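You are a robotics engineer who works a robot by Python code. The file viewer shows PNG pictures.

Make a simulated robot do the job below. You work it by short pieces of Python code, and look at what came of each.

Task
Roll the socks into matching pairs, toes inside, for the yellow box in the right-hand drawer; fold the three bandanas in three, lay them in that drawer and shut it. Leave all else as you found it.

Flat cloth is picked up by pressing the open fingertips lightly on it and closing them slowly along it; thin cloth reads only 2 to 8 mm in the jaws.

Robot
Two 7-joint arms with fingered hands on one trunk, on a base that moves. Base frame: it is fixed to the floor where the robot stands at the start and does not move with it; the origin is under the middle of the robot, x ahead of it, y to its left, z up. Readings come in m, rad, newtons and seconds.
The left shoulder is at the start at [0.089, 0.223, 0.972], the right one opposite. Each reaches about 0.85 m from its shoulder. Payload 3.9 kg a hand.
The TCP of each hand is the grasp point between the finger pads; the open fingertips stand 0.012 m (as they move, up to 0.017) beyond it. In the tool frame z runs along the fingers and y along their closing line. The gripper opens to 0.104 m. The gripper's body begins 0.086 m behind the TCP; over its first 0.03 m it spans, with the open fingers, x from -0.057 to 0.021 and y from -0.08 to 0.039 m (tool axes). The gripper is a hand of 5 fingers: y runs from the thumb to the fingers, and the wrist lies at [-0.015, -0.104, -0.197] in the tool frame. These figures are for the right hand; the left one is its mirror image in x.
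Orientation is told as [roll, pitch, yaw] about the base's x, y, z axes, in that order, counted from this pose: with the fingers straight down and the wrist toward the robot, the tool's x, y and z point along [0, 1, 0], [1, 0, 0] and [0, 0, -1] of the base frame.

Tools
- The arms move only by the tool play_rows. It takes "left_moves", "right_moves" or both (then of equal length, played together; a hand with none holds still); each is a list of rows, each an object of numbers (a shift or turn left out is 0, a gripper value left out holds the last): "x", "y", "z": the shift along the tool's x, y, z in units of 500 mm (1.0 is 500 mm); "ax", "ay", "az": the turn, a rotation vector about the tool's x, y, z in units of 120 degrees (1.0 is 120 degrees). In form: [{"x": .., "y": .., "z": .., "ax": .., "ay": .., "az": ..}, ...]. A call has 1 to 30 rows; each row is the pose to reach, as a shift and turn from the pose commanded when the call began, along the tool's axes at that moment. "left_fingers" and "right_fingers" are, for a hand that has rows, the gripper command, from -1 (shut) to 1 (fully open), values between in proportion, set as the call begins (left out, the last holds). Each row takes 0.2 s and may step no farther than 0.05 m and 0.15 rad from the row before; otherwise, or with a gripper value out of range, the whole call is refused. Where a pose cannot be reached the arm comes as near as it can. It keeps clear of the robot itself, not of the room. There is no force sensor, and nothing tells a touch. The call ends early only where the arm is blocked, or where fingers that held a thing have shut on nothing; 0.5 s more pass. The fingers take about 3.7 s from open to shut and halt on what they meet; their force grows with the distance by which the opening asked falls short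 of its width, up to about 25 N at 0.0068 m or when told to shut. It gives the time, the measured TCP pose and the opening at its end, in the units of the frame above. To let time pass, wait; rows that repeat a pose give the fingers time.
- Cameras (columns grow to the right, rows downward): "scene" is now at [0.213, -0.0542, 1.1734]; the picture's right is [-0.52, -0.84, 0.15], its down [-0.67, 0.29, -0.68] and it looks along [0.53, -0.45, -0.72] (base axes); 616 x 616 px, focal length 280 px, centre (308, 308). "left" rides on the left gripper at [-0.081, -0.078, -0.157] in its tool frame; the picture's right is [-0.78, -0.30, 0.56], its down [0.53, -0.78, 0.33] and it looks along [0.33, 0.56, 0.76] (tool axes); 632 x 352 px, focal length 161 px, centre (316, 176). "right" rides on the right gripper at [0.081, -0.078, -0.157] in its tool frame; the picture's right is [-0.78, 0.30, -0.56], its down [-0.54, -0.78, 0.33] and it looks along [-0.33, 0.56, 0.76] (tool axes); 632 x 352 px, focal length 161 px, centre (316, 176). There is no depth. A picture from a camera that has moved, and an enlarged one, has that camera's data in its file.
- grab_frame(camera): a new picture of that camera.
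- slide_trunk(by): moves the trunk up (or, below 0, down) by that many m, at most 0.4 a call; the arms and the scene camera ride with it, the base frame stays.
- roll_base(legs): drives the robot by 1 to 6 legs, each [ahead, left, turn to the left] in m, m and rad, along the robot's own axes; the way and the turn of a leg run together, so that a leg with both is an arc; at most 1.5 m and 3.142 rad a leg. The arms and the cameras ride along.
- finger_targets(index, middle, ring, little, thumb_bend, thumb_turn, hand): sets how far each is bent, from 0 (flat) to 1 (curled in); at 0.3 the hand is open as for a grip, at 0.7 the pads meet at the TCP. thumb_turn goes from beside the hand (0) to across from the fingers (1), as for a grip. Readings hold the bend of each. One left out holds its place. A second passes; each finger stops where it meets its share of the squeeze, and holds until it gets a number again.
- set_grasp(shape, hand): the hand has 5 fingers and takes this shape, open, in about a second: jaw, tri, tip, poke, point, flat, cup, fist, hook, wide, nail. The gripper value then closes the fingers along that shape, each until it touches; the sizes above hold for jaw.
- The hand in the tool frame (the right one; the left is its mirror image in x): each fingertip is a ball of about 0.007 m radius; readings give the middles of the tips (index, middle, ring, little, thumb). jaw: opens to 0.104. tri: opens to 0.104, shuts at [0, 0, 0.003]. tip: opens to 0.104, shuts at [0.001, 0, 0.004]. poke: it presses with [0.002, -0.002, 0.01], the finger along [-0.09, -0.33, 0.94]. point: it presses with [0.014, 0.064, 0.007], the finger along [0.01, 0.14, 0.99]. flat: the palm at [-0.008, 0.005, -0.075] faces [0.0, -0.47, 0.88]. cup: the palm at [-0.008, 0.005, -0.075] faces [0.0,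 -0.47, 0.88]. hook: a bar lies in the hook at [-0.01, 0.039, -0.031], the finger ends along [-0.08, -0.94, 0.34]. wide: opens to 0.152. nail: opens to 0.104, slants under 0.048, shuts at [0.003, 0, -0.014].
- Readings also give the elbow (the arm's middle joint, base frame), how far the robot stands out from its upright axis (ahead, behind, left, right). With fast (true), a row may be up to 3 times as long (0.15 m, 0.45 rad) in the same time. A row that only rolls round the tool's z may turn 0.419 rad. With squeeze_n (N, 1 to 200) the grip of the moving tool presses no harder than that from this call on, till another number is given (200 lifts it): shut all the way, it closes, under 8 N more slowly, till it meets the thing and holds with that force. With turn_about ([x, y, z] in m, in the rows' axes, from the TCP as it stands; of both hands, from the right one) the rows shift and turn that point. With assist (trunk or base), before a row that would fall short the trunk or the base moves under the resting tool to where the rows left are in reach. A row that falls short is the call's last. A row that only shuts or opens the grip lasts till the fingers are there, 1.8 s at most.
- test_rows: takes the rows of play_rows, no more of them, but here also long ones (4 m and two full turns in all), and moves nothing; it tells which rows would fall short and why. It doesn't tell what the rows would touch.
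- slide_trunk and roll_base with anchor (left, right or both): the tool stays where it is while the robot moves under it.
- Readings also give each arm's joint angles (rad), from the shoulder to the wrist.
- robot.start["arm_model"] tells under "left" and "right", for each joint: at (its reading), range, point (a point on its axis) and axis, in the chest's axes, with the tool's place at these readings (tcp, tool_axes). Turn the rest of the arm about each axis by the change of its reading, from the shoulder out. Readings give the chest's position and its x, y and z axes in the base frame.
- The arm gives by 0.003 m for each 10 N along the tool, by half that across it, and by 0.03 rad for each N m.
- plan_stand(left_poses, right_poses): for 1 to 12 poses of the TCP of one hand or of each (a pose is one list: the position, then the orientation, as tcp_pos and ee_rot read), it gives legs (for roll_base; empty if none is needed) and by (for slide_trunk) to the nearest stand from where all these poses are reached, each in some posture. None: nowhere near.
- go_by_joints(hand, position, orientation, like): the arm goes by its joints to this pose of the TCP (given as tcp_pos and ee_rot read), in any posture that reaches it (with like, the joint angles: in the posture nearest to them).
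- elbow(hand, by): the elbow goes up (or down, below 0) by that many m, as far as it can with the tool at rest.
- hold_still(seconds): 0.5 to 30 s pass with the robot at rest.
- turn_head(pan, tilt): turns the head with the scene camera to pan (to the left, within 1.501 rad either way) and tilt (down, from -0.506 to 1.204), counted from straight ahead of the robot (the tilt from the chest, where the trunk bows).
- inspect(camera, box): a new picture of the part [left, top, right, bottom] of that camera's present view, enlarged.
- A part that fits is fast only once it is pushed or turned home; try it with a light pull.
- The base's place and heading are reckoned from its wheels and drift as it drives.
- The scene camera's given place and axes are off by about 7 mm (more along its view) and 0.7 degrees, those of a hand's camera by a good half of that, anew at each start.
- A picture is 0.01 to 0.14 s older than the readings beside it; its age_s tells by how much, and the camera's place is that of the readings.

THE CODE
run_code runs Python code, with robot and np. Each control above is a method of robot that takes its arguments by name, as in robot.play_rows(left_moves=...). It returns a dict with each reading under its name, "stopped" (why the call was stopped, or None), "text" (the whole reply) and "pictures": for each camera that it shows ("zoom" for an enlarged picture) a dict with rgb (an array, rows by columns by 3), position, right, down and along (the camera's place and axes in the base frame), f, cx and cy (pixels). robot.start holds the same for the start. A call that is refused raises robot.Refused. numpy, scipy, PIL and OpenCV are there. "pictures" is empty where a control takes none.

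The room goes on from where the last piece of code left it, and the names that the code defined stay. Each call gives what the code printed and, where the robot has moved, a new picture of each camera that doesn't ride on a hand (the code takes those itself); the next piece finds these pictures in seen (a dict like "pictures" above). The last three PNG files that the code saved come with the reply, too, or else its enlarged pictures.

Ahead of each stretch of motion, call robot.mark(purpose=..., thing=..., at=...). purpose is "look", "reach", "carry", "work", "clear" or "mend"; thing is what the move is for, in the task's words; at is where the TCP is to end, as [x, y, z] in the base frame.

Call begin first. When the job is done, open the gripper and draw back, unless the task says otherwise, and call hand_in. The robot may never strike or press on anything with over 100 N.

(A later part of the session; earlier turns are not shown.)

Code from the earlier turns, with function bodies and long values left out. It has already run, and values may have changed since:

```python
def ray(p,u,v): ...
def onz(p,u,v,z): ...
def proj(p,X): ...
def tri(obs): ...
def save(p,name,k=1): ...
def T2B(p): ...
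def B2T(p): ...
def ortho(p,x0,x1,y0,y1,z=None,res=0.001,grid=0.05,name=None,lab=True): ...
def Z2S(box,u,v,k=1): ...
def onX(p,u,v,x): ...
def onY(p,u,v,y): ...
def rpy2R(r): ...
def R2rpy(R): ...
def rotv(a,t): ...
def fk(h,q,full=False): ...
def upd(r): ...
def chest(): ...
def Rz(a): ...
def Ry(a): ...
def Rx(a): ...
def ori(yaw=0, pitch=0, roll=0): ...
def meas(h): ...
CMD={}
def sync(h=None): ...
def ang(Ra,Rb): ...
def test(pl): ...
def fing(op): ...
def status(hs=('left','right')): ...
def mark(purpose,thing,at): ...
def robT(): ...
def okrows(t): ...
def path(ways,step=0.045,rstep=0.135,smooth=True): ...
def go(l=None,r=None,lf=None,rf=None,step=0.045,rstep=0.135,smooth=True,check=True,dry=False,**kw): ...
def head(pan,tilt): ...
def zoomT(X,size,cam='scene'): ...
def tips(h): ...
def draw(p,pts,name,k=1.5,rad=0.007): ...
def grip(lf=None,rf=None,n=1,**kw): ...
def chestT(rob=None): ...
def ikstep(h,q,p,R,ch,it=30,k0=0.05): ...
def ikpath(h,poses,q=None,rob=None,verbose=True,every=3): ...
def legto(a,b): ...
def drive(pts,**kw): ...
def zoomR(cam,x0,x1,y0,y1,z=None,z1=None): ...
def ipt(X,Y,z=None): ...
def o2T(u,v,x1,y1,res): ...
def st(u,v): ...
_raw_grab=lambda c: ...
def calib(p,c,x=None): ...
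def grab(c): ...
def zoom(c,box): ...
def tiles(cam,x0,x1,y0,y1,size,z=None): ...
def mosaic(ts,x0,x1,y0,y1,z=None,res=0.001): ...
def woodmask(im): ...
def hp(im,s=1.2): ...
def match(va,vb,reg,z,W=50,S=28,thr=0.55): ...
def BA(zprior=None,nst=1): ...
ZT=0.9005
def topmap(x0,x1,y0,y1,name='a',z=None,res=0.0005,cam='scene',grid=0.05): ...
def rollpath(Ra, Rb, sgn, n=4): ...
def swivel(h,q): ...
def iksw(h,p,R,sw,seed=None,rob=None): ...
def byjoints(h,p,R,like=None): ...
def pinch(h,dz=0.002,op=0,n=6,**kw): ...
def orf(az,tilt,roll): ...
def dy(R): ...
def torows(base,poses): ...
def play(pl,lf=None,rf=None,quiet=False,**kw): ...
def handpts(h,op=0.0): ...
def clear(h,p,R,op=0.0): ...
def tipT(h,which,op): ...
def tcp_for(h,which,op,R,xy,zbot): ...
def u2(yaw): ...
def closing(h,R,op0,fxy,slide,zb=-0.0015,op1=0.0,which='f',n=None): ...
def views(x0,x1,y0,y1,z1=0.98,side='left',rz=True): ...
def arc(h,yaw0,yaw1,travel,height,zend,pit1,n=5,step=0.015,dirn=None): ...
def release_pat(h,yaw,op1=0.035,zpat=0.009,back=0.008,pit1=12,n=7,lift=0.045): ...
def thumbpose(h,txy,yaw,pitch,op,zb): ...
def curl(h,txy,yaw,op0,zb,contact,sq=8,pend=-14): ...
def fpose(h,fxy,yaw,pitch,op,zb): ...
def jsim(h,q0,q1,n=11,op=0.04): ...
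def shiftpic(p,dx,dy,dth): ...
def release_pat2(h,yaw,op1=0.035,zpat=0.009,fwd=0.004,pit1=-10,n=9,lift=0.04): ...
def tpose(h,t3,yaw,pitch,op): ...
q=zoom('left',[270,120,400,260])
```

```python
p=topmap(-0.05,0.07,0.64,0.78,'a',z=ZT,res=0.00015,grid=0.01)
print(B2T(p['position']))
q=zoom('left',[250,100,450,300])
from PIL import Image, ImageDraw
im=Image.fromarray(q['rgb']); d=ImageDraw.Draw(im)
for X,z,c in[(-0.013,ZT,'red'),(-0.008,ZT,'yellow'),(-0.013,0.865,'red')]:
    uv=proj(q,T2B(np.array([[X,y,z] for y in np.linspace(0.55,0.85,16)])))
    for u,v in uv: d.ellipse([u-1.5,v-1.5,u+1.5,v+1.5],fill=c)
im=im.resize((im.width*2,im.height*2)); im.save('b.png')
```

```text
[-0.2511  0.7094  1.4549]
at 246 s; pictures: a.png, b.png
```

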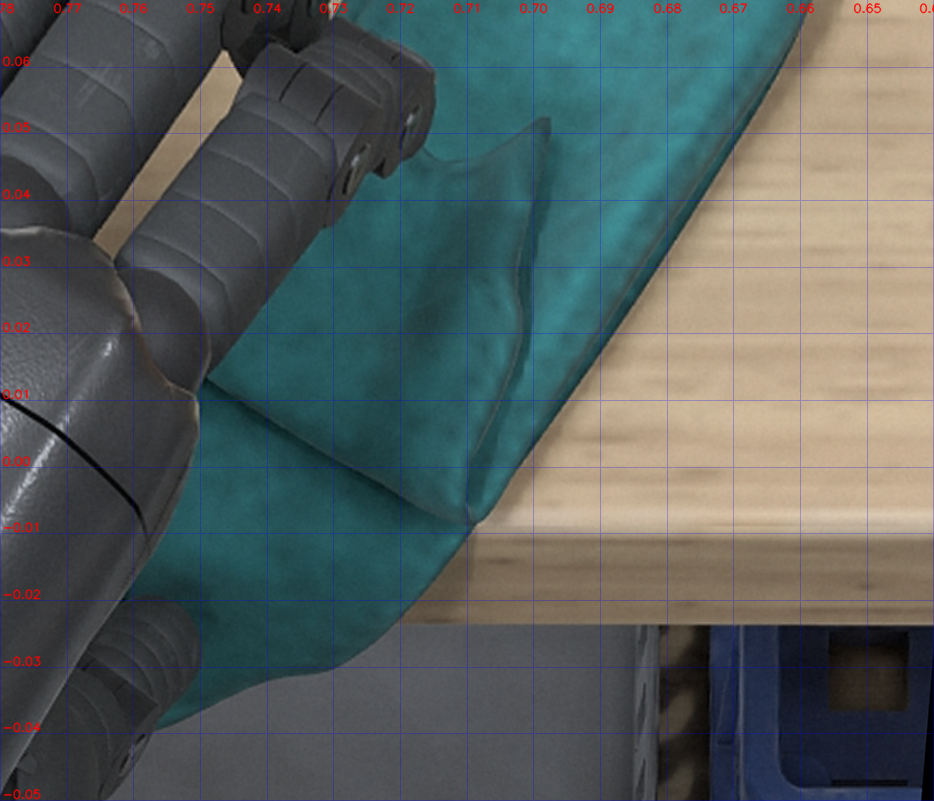

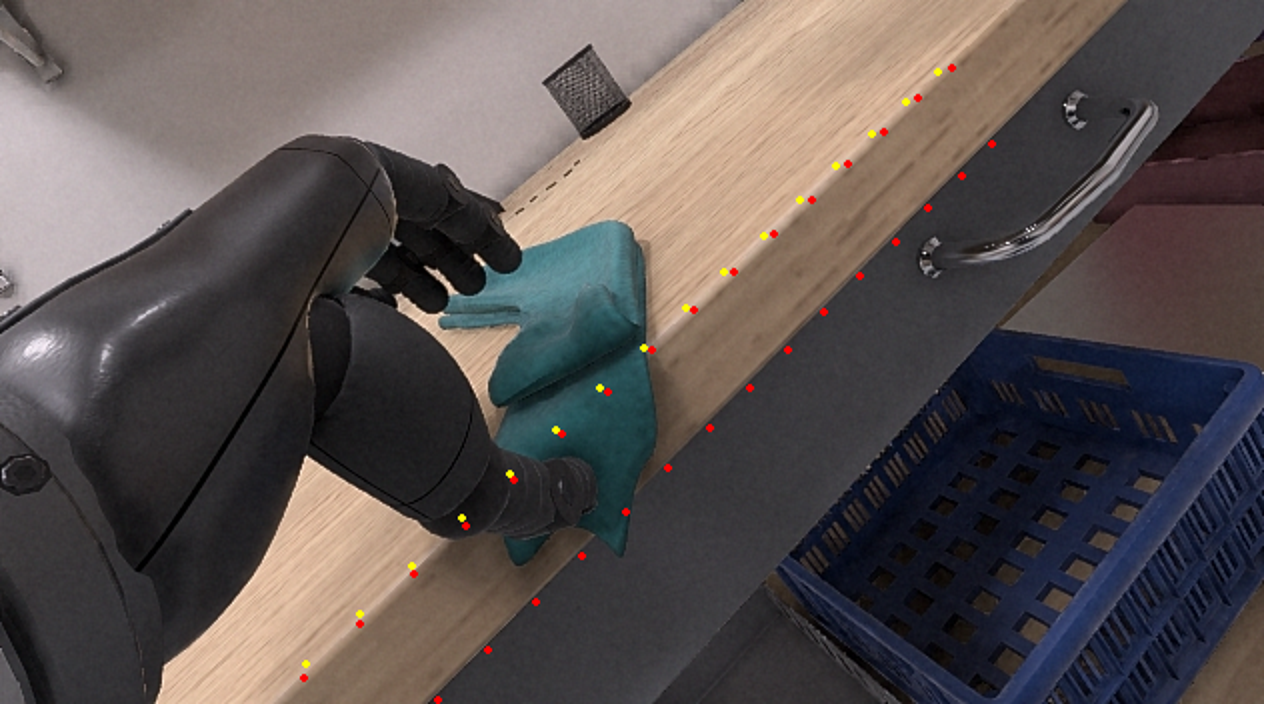

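```python
def ftpose(h,F,Tt):
    F=np.array(F,float);Tt=np.array(Tt,float); d=F-Tt; L=np.linalg.norm(d); op=L-0.0154
    yaw=np.degrees(np.arctan2(d[1],d[0])); pit=-np.degrees(np.arcsin((d[2]+0.0012)/L))
    R=ori(yaw,pit); return (Tt-R@tipT(h,'t',op),R),op,yaw,pit
mark('work','teal socks',[0.015,0.735,0.917])
F=[0.032,0.723,0.917]
def TT(X,z): return [X,0.7568-(X+0.020)*0.65,z]
a,opA,yw,pt=ftpose('left',F,TT(-0.0205,0.890)); print(opA,yw,pt)
go(l=[(a[0],a[1],0.006)],lf=opA,rstep=0.11,squeeze_n=8,quiet=True)
print(B2T(np.array(tips('left'))).round(4))
rows=[]
for X,z in[(-0.020,0.897),(-0.019,0.903),(-0.0155,0.9085),(-0.010,0.911),(-0.006,0.9112)]:
    b,op,yw,pt=ftpose('left',F,TT(X,z)); rows.append(b); print(round(op,4),round(pt,1))
play({'left':rows},lf=op,squeeze_n=8)
print(B2T(np.array(tips('left'))).round(4))
q=zoom('left',[270,120,400,260]); save(q,'b',1.4)
p=zoomR('scene',-0.06,0.12,0.64,0.82,z1=0.95); save(p,'a',1.3)
```

```text
0.052789189942394885 -33.0238675557967 -24.428368908505167
[[ 0.0277  0.718   0.917 ]
 [ 0.0389  0.7304  0.918 ]
 [ 0.0433  0.7477  0.9192]
 [ 0.0502  0.7611  0.9328]
 [-0.0183  0.7554  0.8909]]
0.0498 -19.0
0.047 -14.1
0.0419 -9.7
0.0351 -8.2
0.0303 -8.8
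left T [0.0125 0.7361 0.918 ] err [-0.1  0.4  0.3] ang 0.003 open 0.0268 q [0.984, 0.668, -1.578, 2.33, 0.253, -1.257, 1.18]
t 248.5 stopped None
[[ 0.0281  0.7183  0.9177]
 [ 0.0375  0.7334  0.9182]
 [ 0.0465  0.747   0.9217]
 [ 0.054   0.76    0.9333]
 [-0.0062  0.7486  0.9114]]
at 249 s; pictures: scene, b.png, a.png
```

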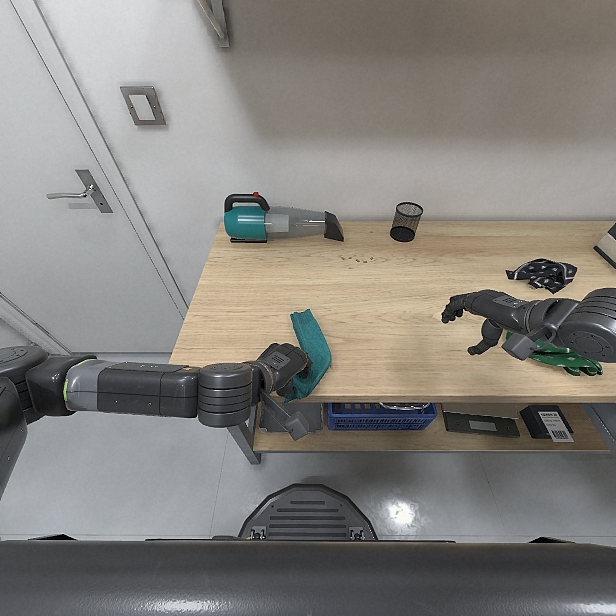

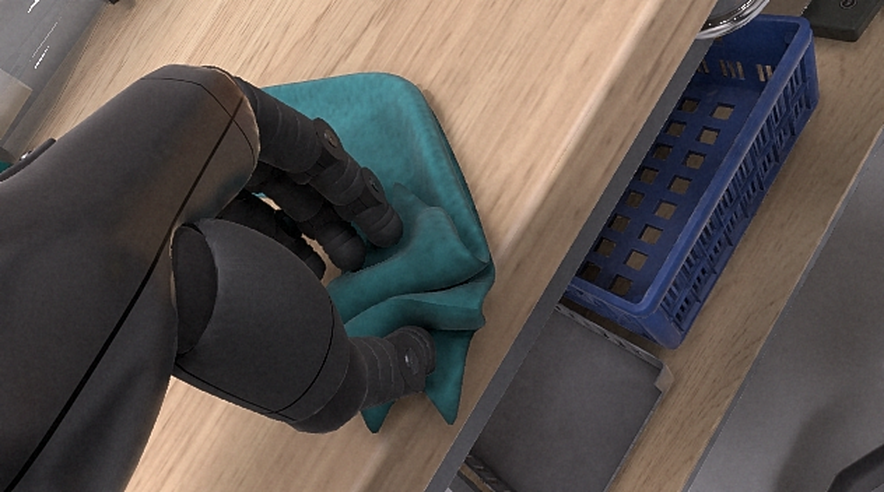

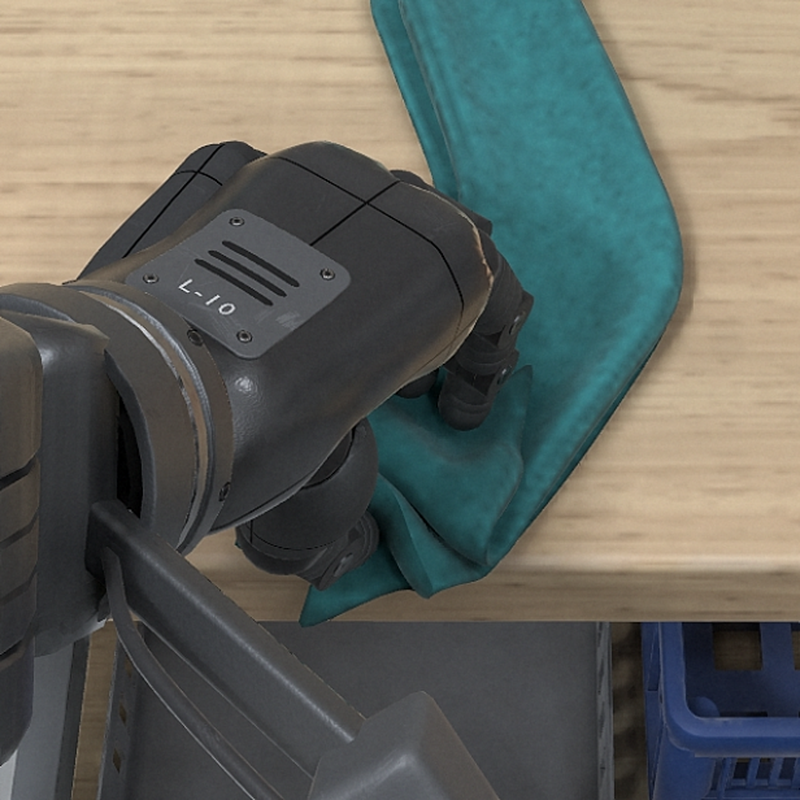

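```python
def curl2_rows(h,fxy,yaw,op,pt,zb,contact,pend=14,end=0.012):
    def pit(op,dh): return -float(np.degrees(np.arcsin(np.clip(dh/(op+0.0154),-0.9,0.9))))
    rows=[]
    while True:
        op=max(end,op-0.0056)
        tgt=pit(op,zb+0.0005) if op>=contact-0.003 else pend
        pt=float(np.clip(tgt,pt-7.5,pt+7.5)); rows.append(fpose(h,fxy,yaw,pt,op,zb))
        if op<=end and abs(pt-pend)<1: break
    rows.append((rows[-1][0]+[0,0,0.002],rows[-1][1]))
    return rows
rows=curl2_rows('left',[0.032,0.723],-33,0.029,-8.8,0.008,0.022,pend=10)
print([ (r[0].round(4)) for r in rows])
play({'left':rows},lf=0,squeeze_n=8)
print(B2T(np.array(tips('left'))).round(4))
q=zoom('left',[270,120,400,260]); save(q,'b',1.4)
p=zoomR('scene',-0.06,0.12,0.64,0.82,z1=0.95); save(p,'a',1.3)
```

```text
[array([0.0143, 0.7321, 0.9168]), array([0.0167, 0.7305, 0.9197]), array([0.0195, 0.7287, 0.9218]), array([0.0202, 0.7283, 0.9235]), array([0.0202, 0.7283, 0.9255])]
left T [0.02   0.7284 0.925 ] err [-0.2  0.1 -0.5] ang 0.004 open 0.0 q [1.154, 0.518, -1.513, 2.143, 0.773, -1.393, 1.052]
t 250.0 stopped None
[[0.0176 0.7223 0.9205]
 [0.0278 0.7362 0.9198]
 [0.037  0.7499 0.9227]
 [0.0466 0.7616 0.9362]
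 [0.0063 0.7382 0.923 ]]
at 250 s; pictures: scene, b.png, a.png
```

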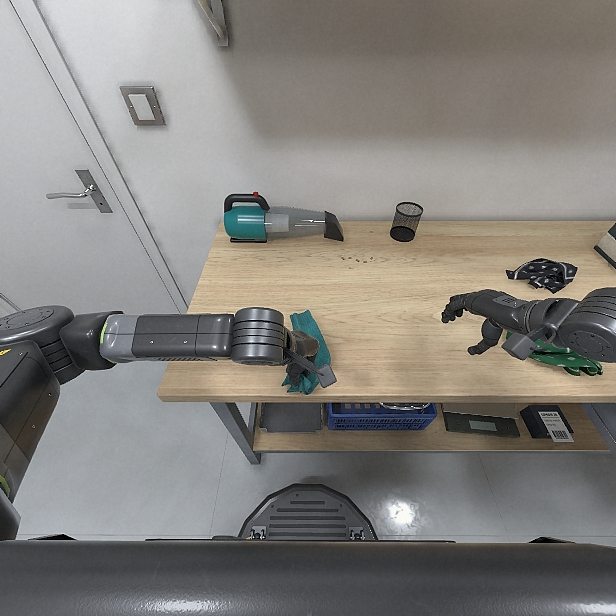

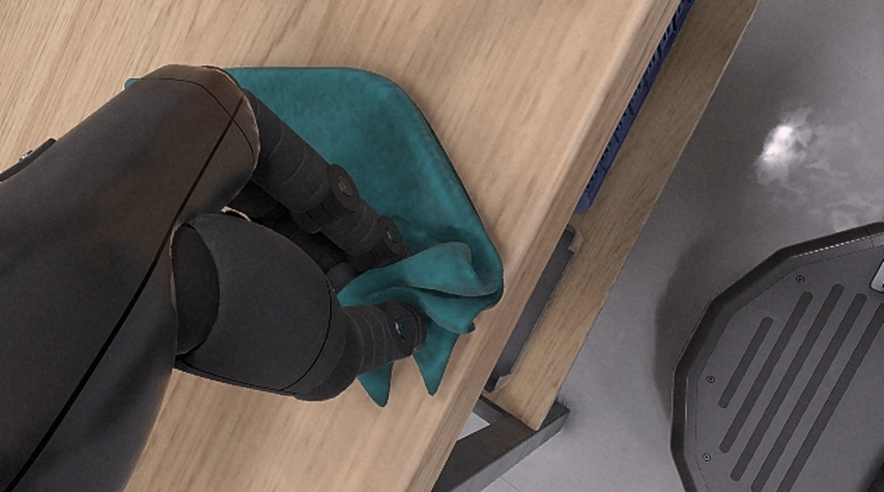

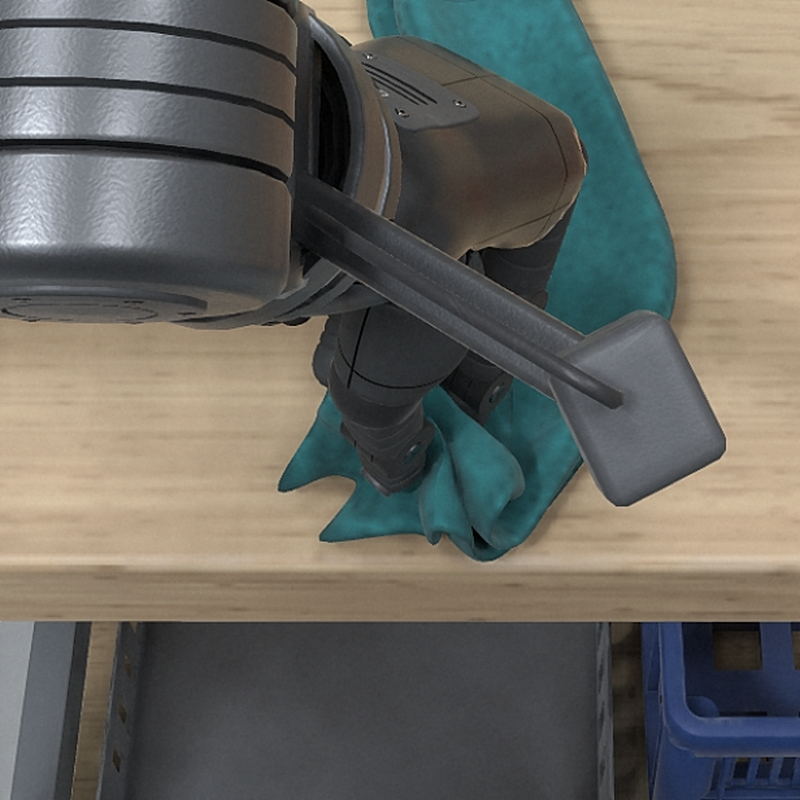

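```python
mark('work','teal socks',[0.08,0.70,0.933])
W=arc('left',-33,-20,0.066,0.02,0.934,45,dirn=u2(-27))
print([w[0].round(3) for w in W])
go(l=W,dry=True)
go(l=W)
print(B2T(np.array(tips('left'))).round(4))
q=zoom('left',[250,110,410,270]); save(q,'b',1.4)
p=zoomR('scene',-0.03,0.18,0.62,0.80,z1=0.95); save(p,'a',1.3)
```

```text
[array([0.026, 0.725, 0.939]), array([0.041, 0.718, 0.948]), array([0.059, 0.709, 0.95 ]), array([0.073, 0.701, 0.944]), array([0.079, 0.698, 0.934])]
6 rows: ['every row is in reach']
left T [0.0787 0.6985 0.9333] err [-0.3  0.2 -0.7] ang 0.004 open 0.0 q [1.26, 0.129, -1.415, 1.311, 1.34, -1.693, 0.813]
t 252.8 stopped None
[[0.0751 0.6925 0.9266]
 [0.0825 0.7088 0.9264]
 [0.0874 0.7242 0.9325]
 [0.1023 0.736  0.9414]
 [0.0679 0.7021 0.9394]]
at 253 s; pictures: scene, b.png, a.png
```

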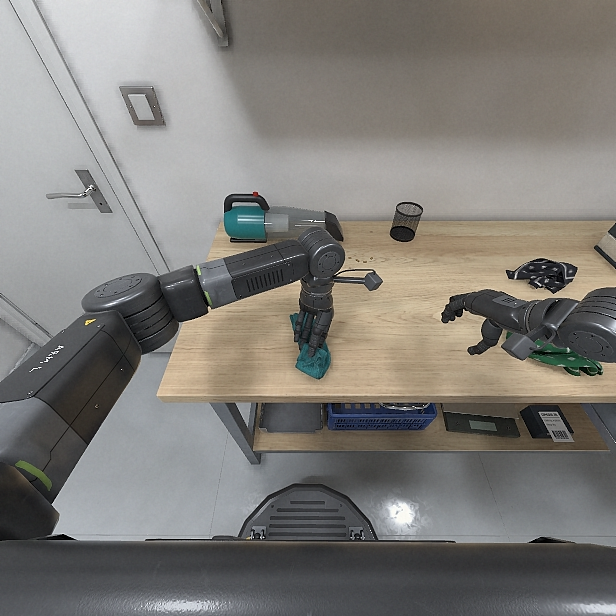

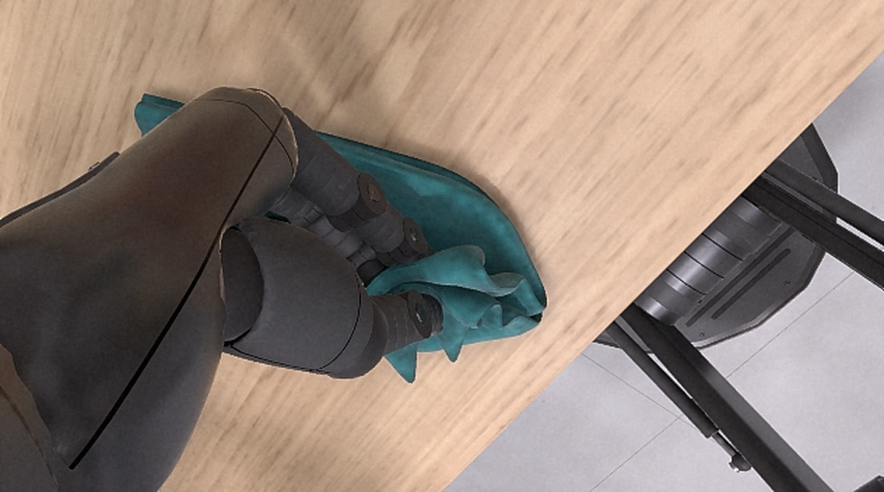

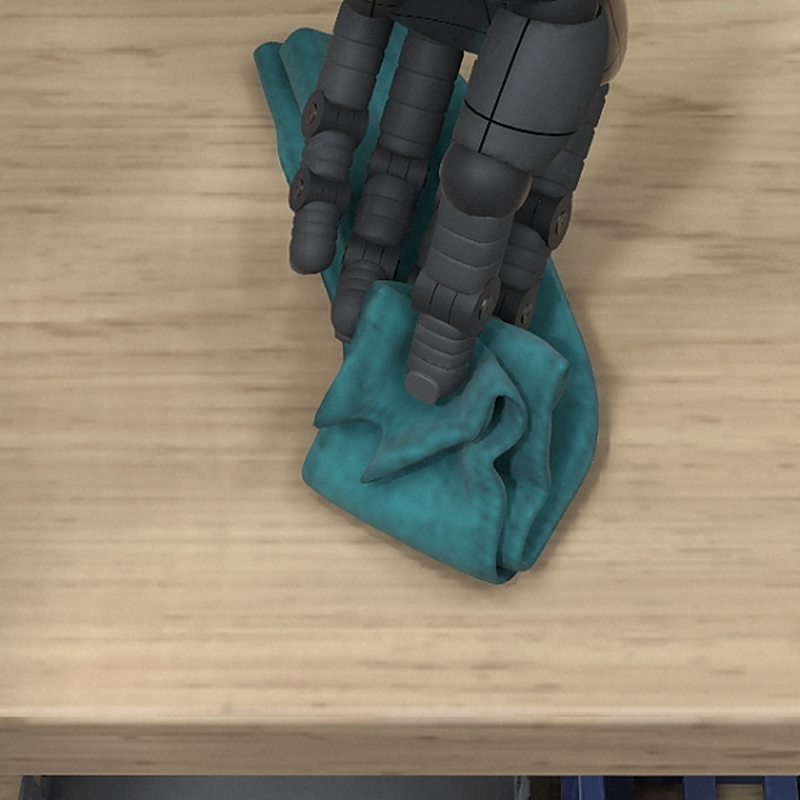

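```python
mark('work','teal socks',[0.085,0.695,0.96])
release_pat2('left',-20,op1=0.04,zpat=0.014,fwd=0.004,pit1=-8,n=8,lift=0.035)
q=zoom('left',[250,110,430,290]); save(q,'b',1.4)
p=topmap(-0.02,0.26,0.62,0.80,'a',z=ZT+0.015,res=0.0003,grid=0.02)
```

```text
left T [0.1008 0.6902 0.9646] err [-0.2 -0.1 -0.2] ang 0.003 open 0.04 q [1.21, 0.422, -1.531, 2.059, 0.469, -1.403, 1.321]
t 256.3 stopped None
at 256 s; pictures: scene, b.png, a.png
```

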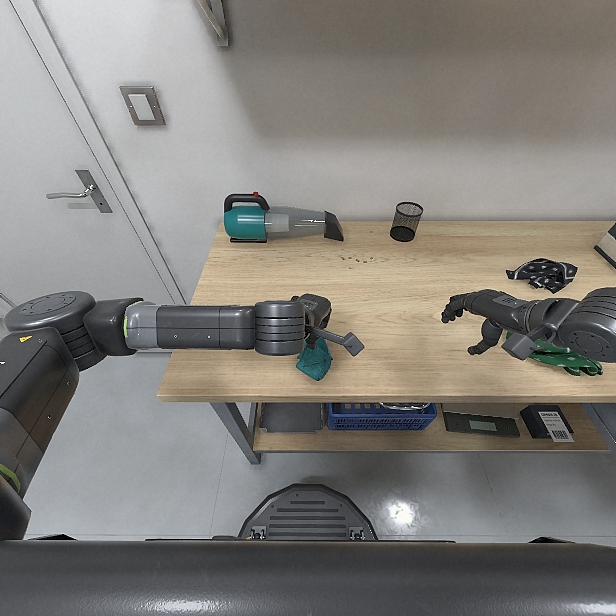

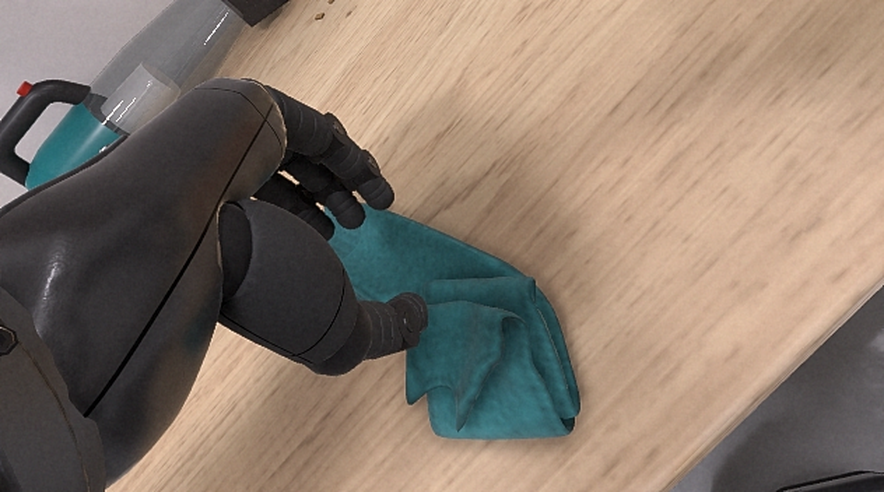

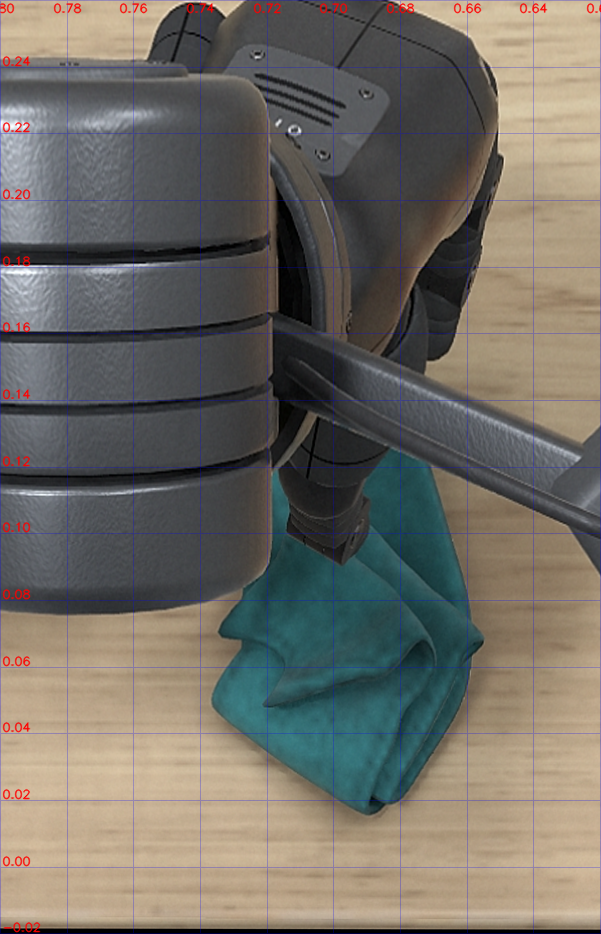

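```python
def curl2(h,fxy,yaw,op0,zb,contact,sq=8,pend=12):
    pt=-float(np.degrees(np.arcsin((zb+0.0005+0.0012)/(op0+0.0154))))
    p0,R0g=fpose(h,fxy,yaw,pt,op0,zb)
    key='lf' if h=='left' else 'rf'; hk='l' if h=='left' else 'r'
    go(**{hk:[(p0+[0,0,0.028],R0g,0.02),(p0+[0,0,0.012],R0g,0.015),(p0,R0g,0.008)],key:op0},quiet=True)
    print(B2T(np.array(tips(h))).round(4))
    play({h:curl2_rows(h,fxy,yaw,op0,pt,zb,contact,pend)},**{key:0},squeeze_n=sq)
    print(B2T(np.array(tips(h))).round(4))
mark('work','teal socks',[0.065,0.70,0.93])
curl2('left',[0.074,0.690],-28,0.052,0.014,0.033)
q=zoom('left',[250,110,410,270]); save(q,'b',1.4)
p=zoomR('scene',-0.03,0.18,0.62,0.80,z1=0.95); save(p,'a',1.3)
```

```text
[[0.0683 0.6831 0.9245]
 [0.0764 0.6984 0.9243]
 [0.0844 0.7135 0.9283]
 [0.089  0.7276 0.9402]
 [0.0139 0.7196 0.9098]]
left T [0.0619 0.6937 0.9318] err [-0.1 -0.4 -0.2] ang 0.006 open 0.0 q [1.274, 0.375, -1.566, 1.93, 0.883, -1.367, 1.107]
t 260.4 stopped None
[[0.0622 0.6858 0.9261]
 [0.0695 0.7022 0.9265]
 [0.0749 0.7178 0.9332]
 [0.0868 0.7282 0.9432]
 [0.0484 0.7016 0.9313]]
at 261 s; pictures: scene, b.png, a.png
```

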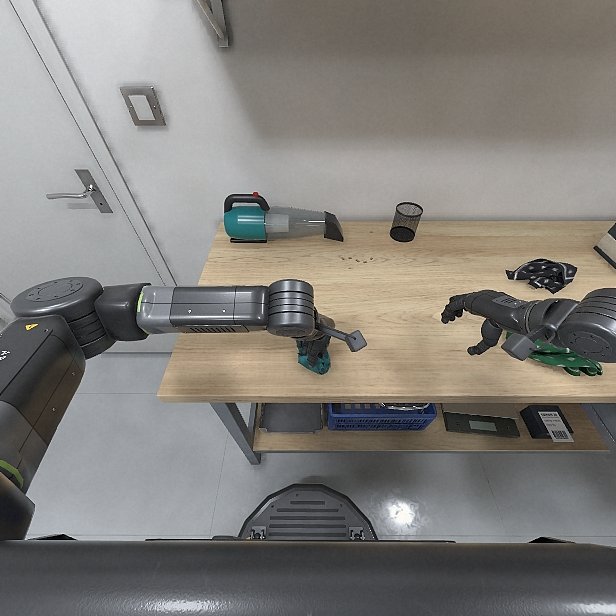

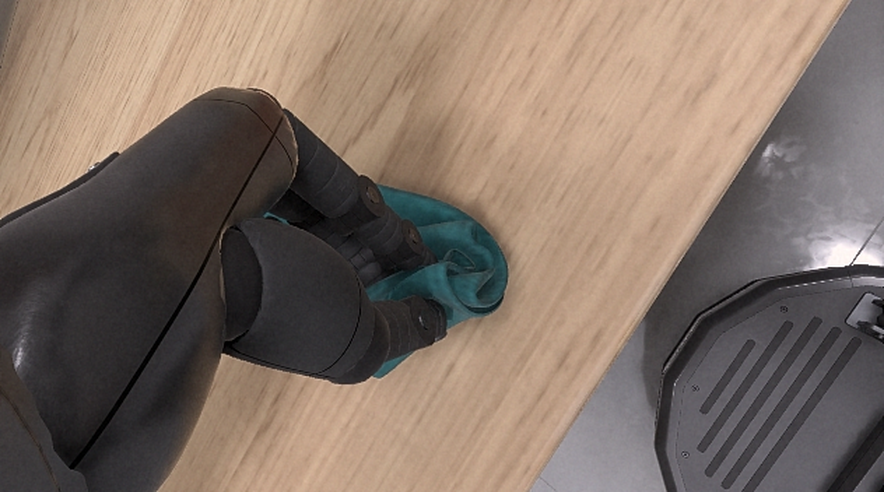

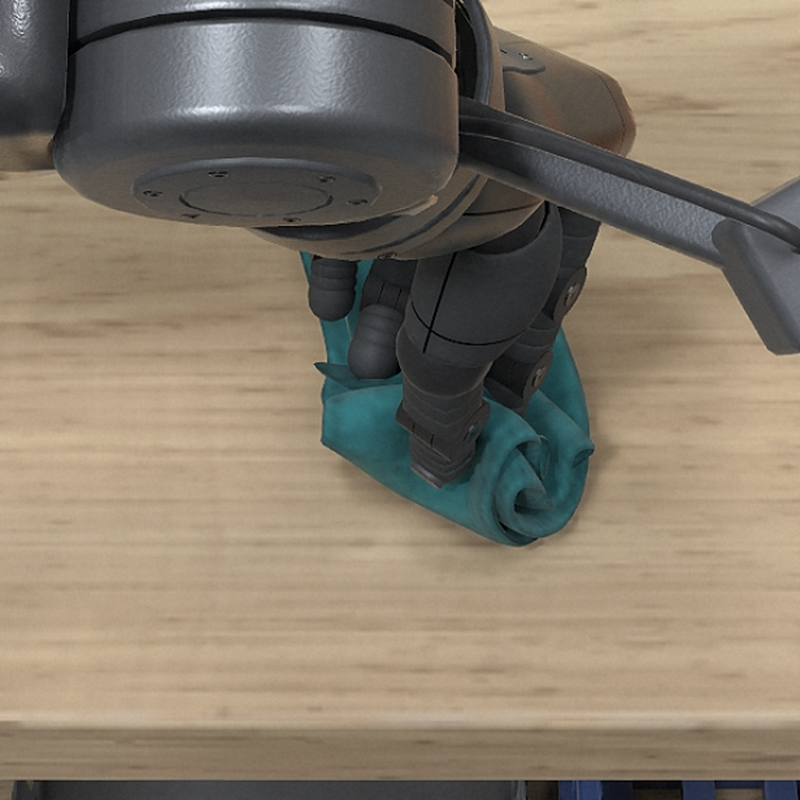

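```python
mark('work','teal socks',[0.125,0.695,0.937])
W=arc('left',-28,8,0.064,0.018,0.937,45,dirn=u2(1))
print([w[0].round(3) for w in W])
go(l=W,dry=True)
go(l=W)
print(B2T(np.array(tips('left'))).round(4))
q=zoom('left',[250,110,410,270]); save(q,'b',1.4)
p=zoomR('scene',0.0,0.24,0.62,0.80,z1=0.95); save(p,'a',1.3)
```

```text
[array([0.068, 0.694, 0.944]), array([0.084, 0.695, 0.951]), array([0.104, 0.695, 0.952]), array([0.12 , 0.695, 0.947]), array([0.126, 0.695, 0.937])]
7 rows: ['every row is in reach']
left T [0.1254 0.6944 0.9368] err [-0.6 -0.8 -0.2] ang 0.007 open 0.0 q [1.278, 0.136, -1.379, 1.154, 1.374, -1.646, 1.136]
t 262.6 stopped None
[[0.1269 0.6885 0.9298]
 [0.1247 0.7064 0.9303]
 [0.1223 0.7217 0.938 ]
 [0.1295 0.7387 0.9441]
 [0.1132 0.6939 0.9429]]
at 263 s; pictures: scene, b.png, a.png
```

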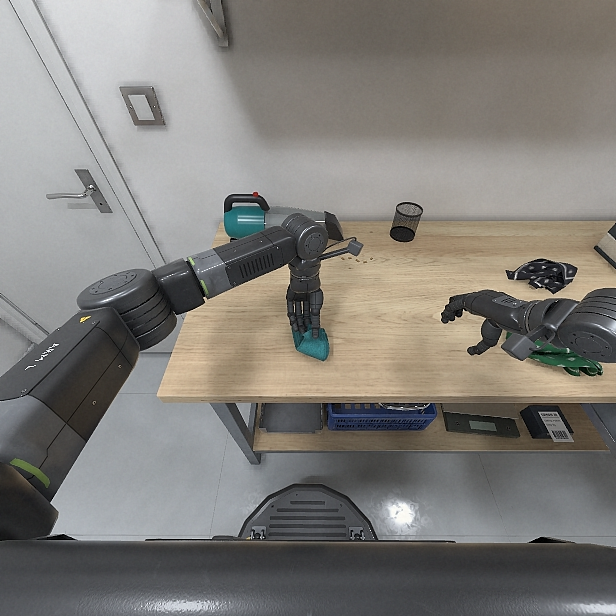

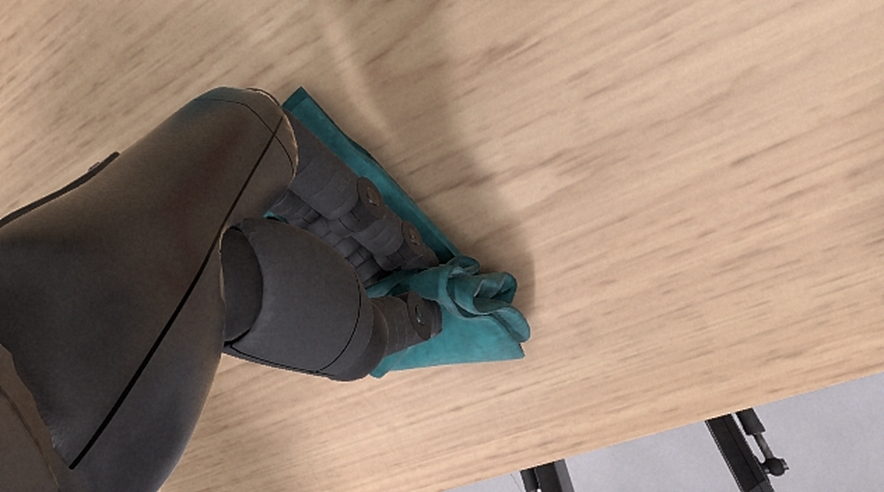

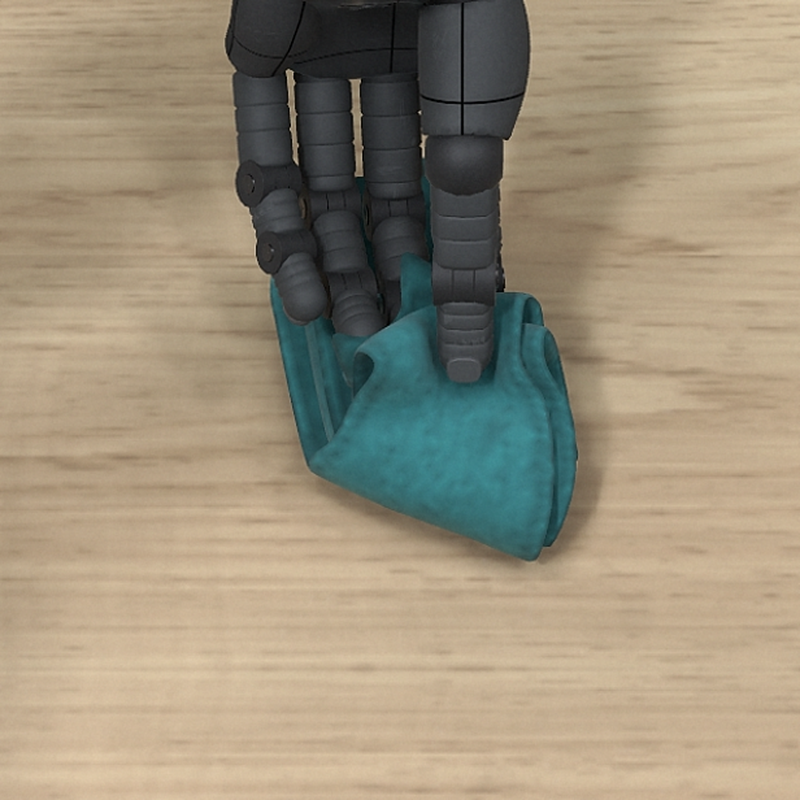

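```python
mark('work','teal socks',[0.135,0.70,0.965])
release_pat2('left',8,op1=0.045,zpat=0.017,fwd=0.003,pit1=-10,n=8,lift=0.035)
q=zoom('left',[250,110,430,290]); save(q,'b',1.4)
p=topmap(0.02,0.26,0.62,0.80,'a',z=ZT+0.015,res=0.0003,grid=0.02)
```

```text
left T [0.1496 0.698  0.9692] err [-0.8 -0.7  0. ] ang 0.006 open 0.0428 q [1.388, 0.243, -1.682, 1.845, 0.553, -1.642, 1.782]
t 265.8 stopped None
at 266 s; pictures: scene, b.png, a.png
```

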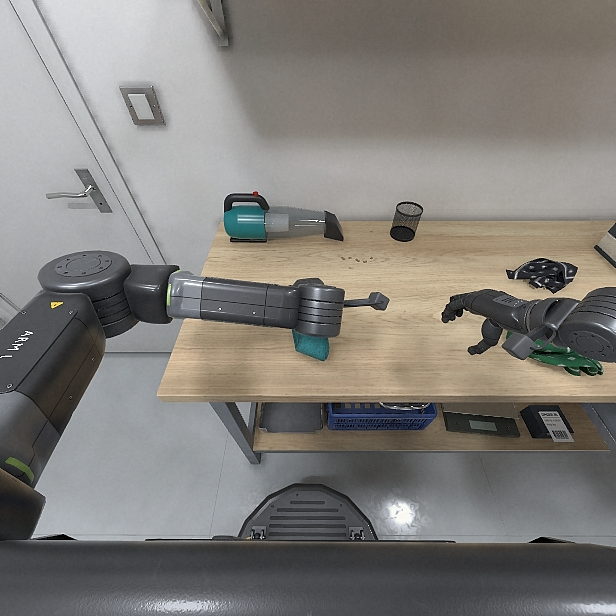

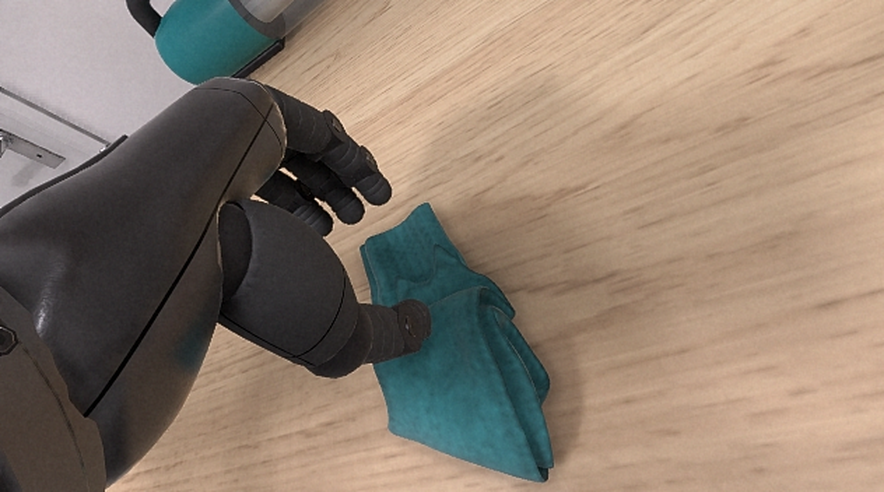

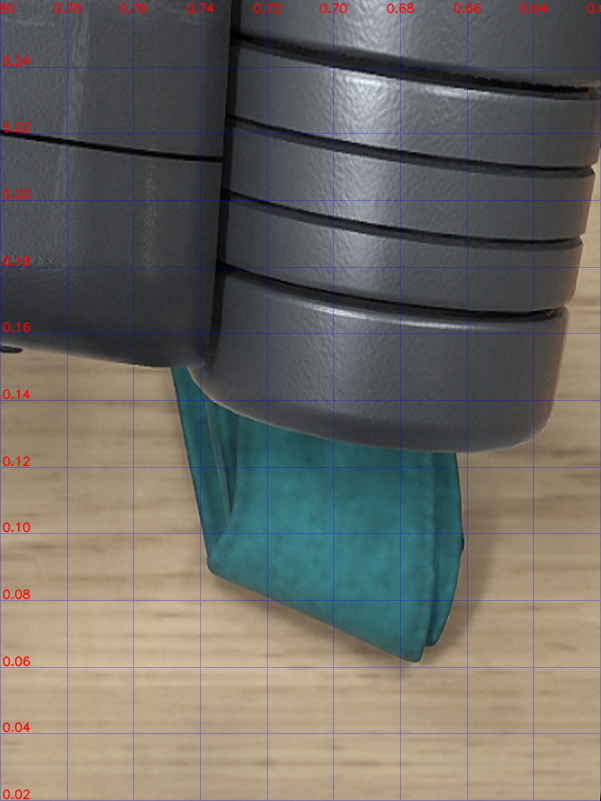

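```python
p=topmap(0.04,0.26,0.63,0.78,'a',z=ZT+0.012,res=0.00025,grid=0.02,cam='left')
print(B2T(p['position']))
q=zoom('left',[310,170,390,270]); save(q,'b',1.8)
```

```text
[0.057  0.6061 1.1088]
at 266 s; pictures: a.png, b.png
```

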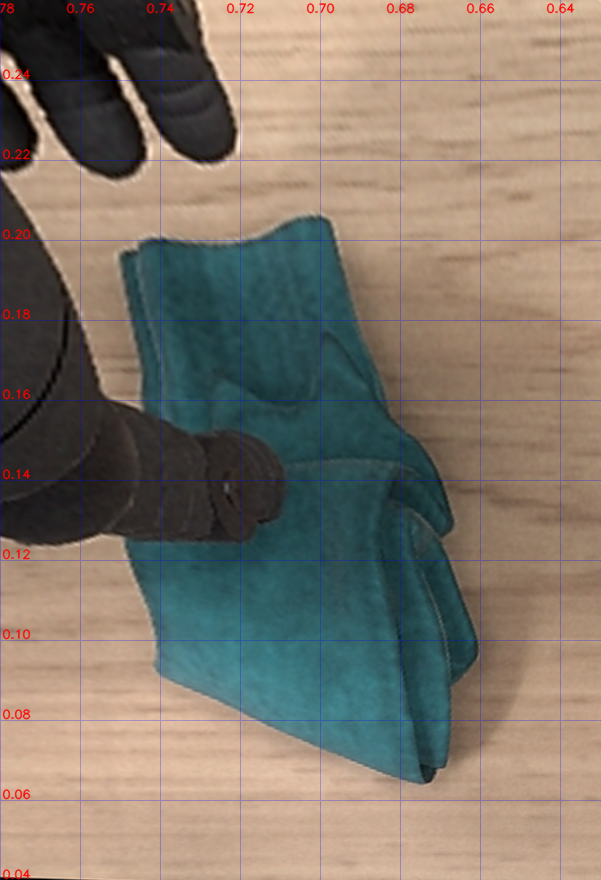

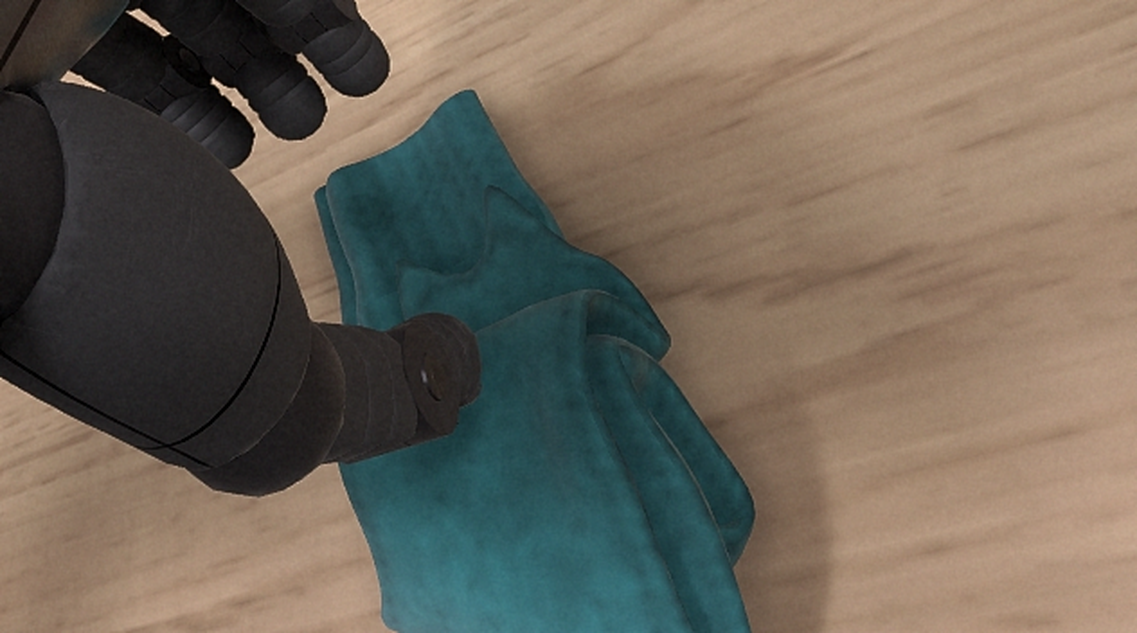

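```python
mark('mend','teal socks',[0.19,0.719,0.915])
curl('left',[0.181,0.717],10,0.042,0.0025,0.018,sq=10,pend=-6)
print(B2T(np.array(tips('left'))).round(4))
p0,R0=CMD['left']
go(l=[(p0+[-0.002,0,0.02],ori(10,-10),0.01),(p0+[-0.015,-0.003,0.055],ori(10,-18),0.02)])
q=zoom('left',[250,110,430,310]); save(q,'b',1.4)
p=zoomR('scene',0.0,0.24,0.62,0.80,z1=0.98); save(p,'a',1.3)
```

```text
left T [0.1938 0.7192 0.9183] err [-0.3 -0.2  0.4] ang 0.002 open 0.0 q [1.323, 0.267, -1.702, 1.641, 0.555, -1.456, 1.707]
t 269.9 stopped None
[[0.198  0.7141 0.9139]
 [0.1936 0.7305 0.9138]
 [0.1912 0.7462 0.9174]
 [0.1881 0.7611 0.931 ]
 [0.1844 0.7179 0.9126]]
left T [0.1785 0.7156 0.973 ] err [-0.6 -0.7  0.1] ang 0.004 open 0.0 q [1.388, 0.262, -1.737, 1.831, 0.403, -1.646, 1.82]
t 271.7 stopped None
at 272 s; pictures: scene, b.png, a.png
```

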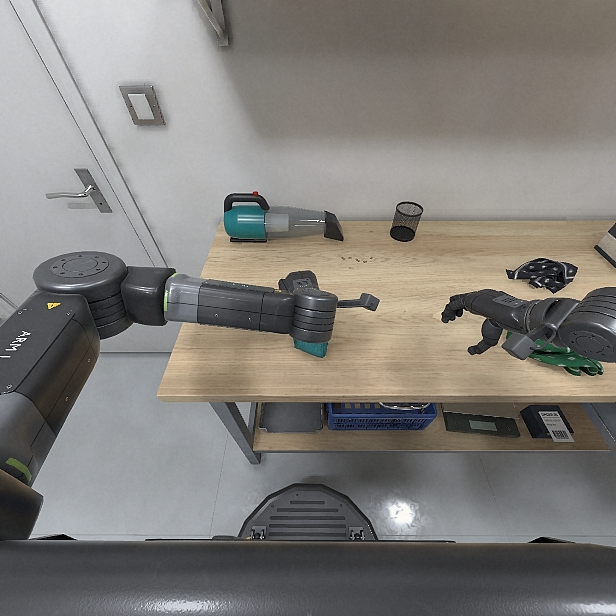

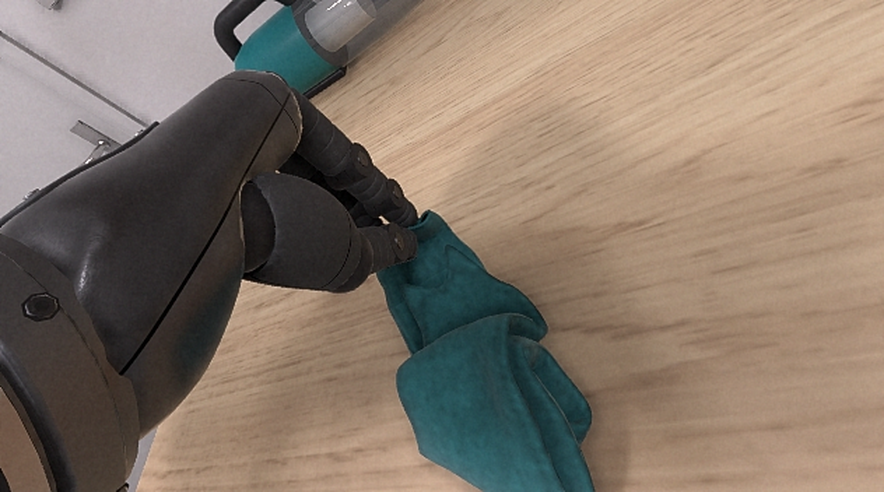

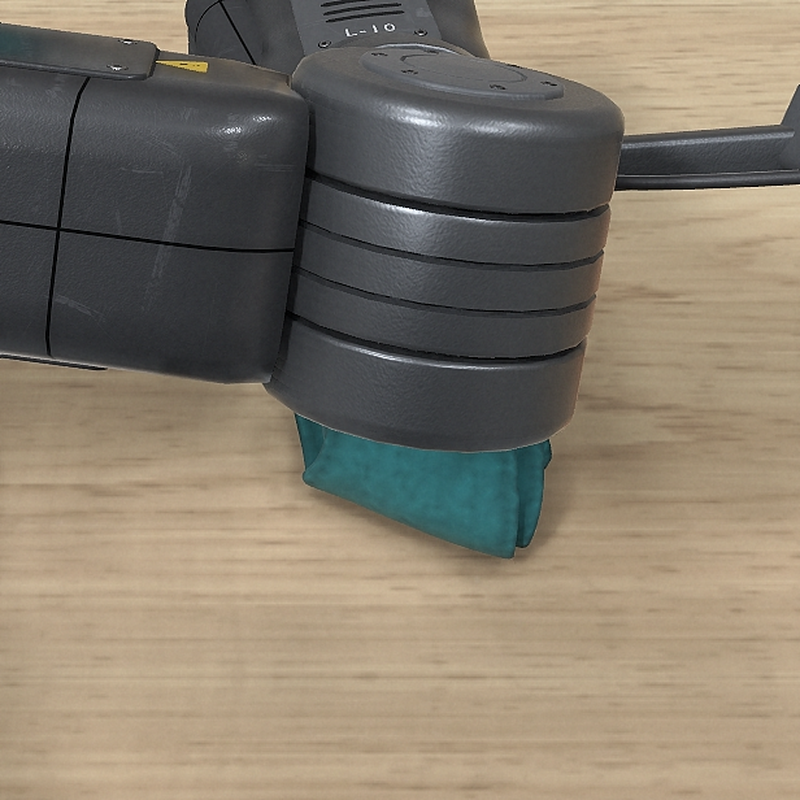

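```python
mark('mend','teal socks',[0.13,0.68,1.23])
W=[([0.155,0.70,1.08],ori(5,-24),0.03),([0.135,0.68,1.225],ori(-3,-32),0.03)]
if go(l=W,dry=True): go(l=W)
p=zoomR('scene',0.0,0.24,0.58,0.80,z1=1.22); save(p,'a',1.3)
q=grab('left'); save(q,'b',2)
q=grab('right'); save(q,'c',2)
```

```text
9 rows: ['every row is in reach']
left T [0.1348 0.6792 1.2252] err [-0.2 -0.8  0.2] ang 0.004 open 0.0 q [1.778, 0.255, -1.431, 2.082, 0.63, -1.81, 1.59]
t 274.1 stopped None
at 276 s; pictures: scene, a.png, b.png, c.png
```

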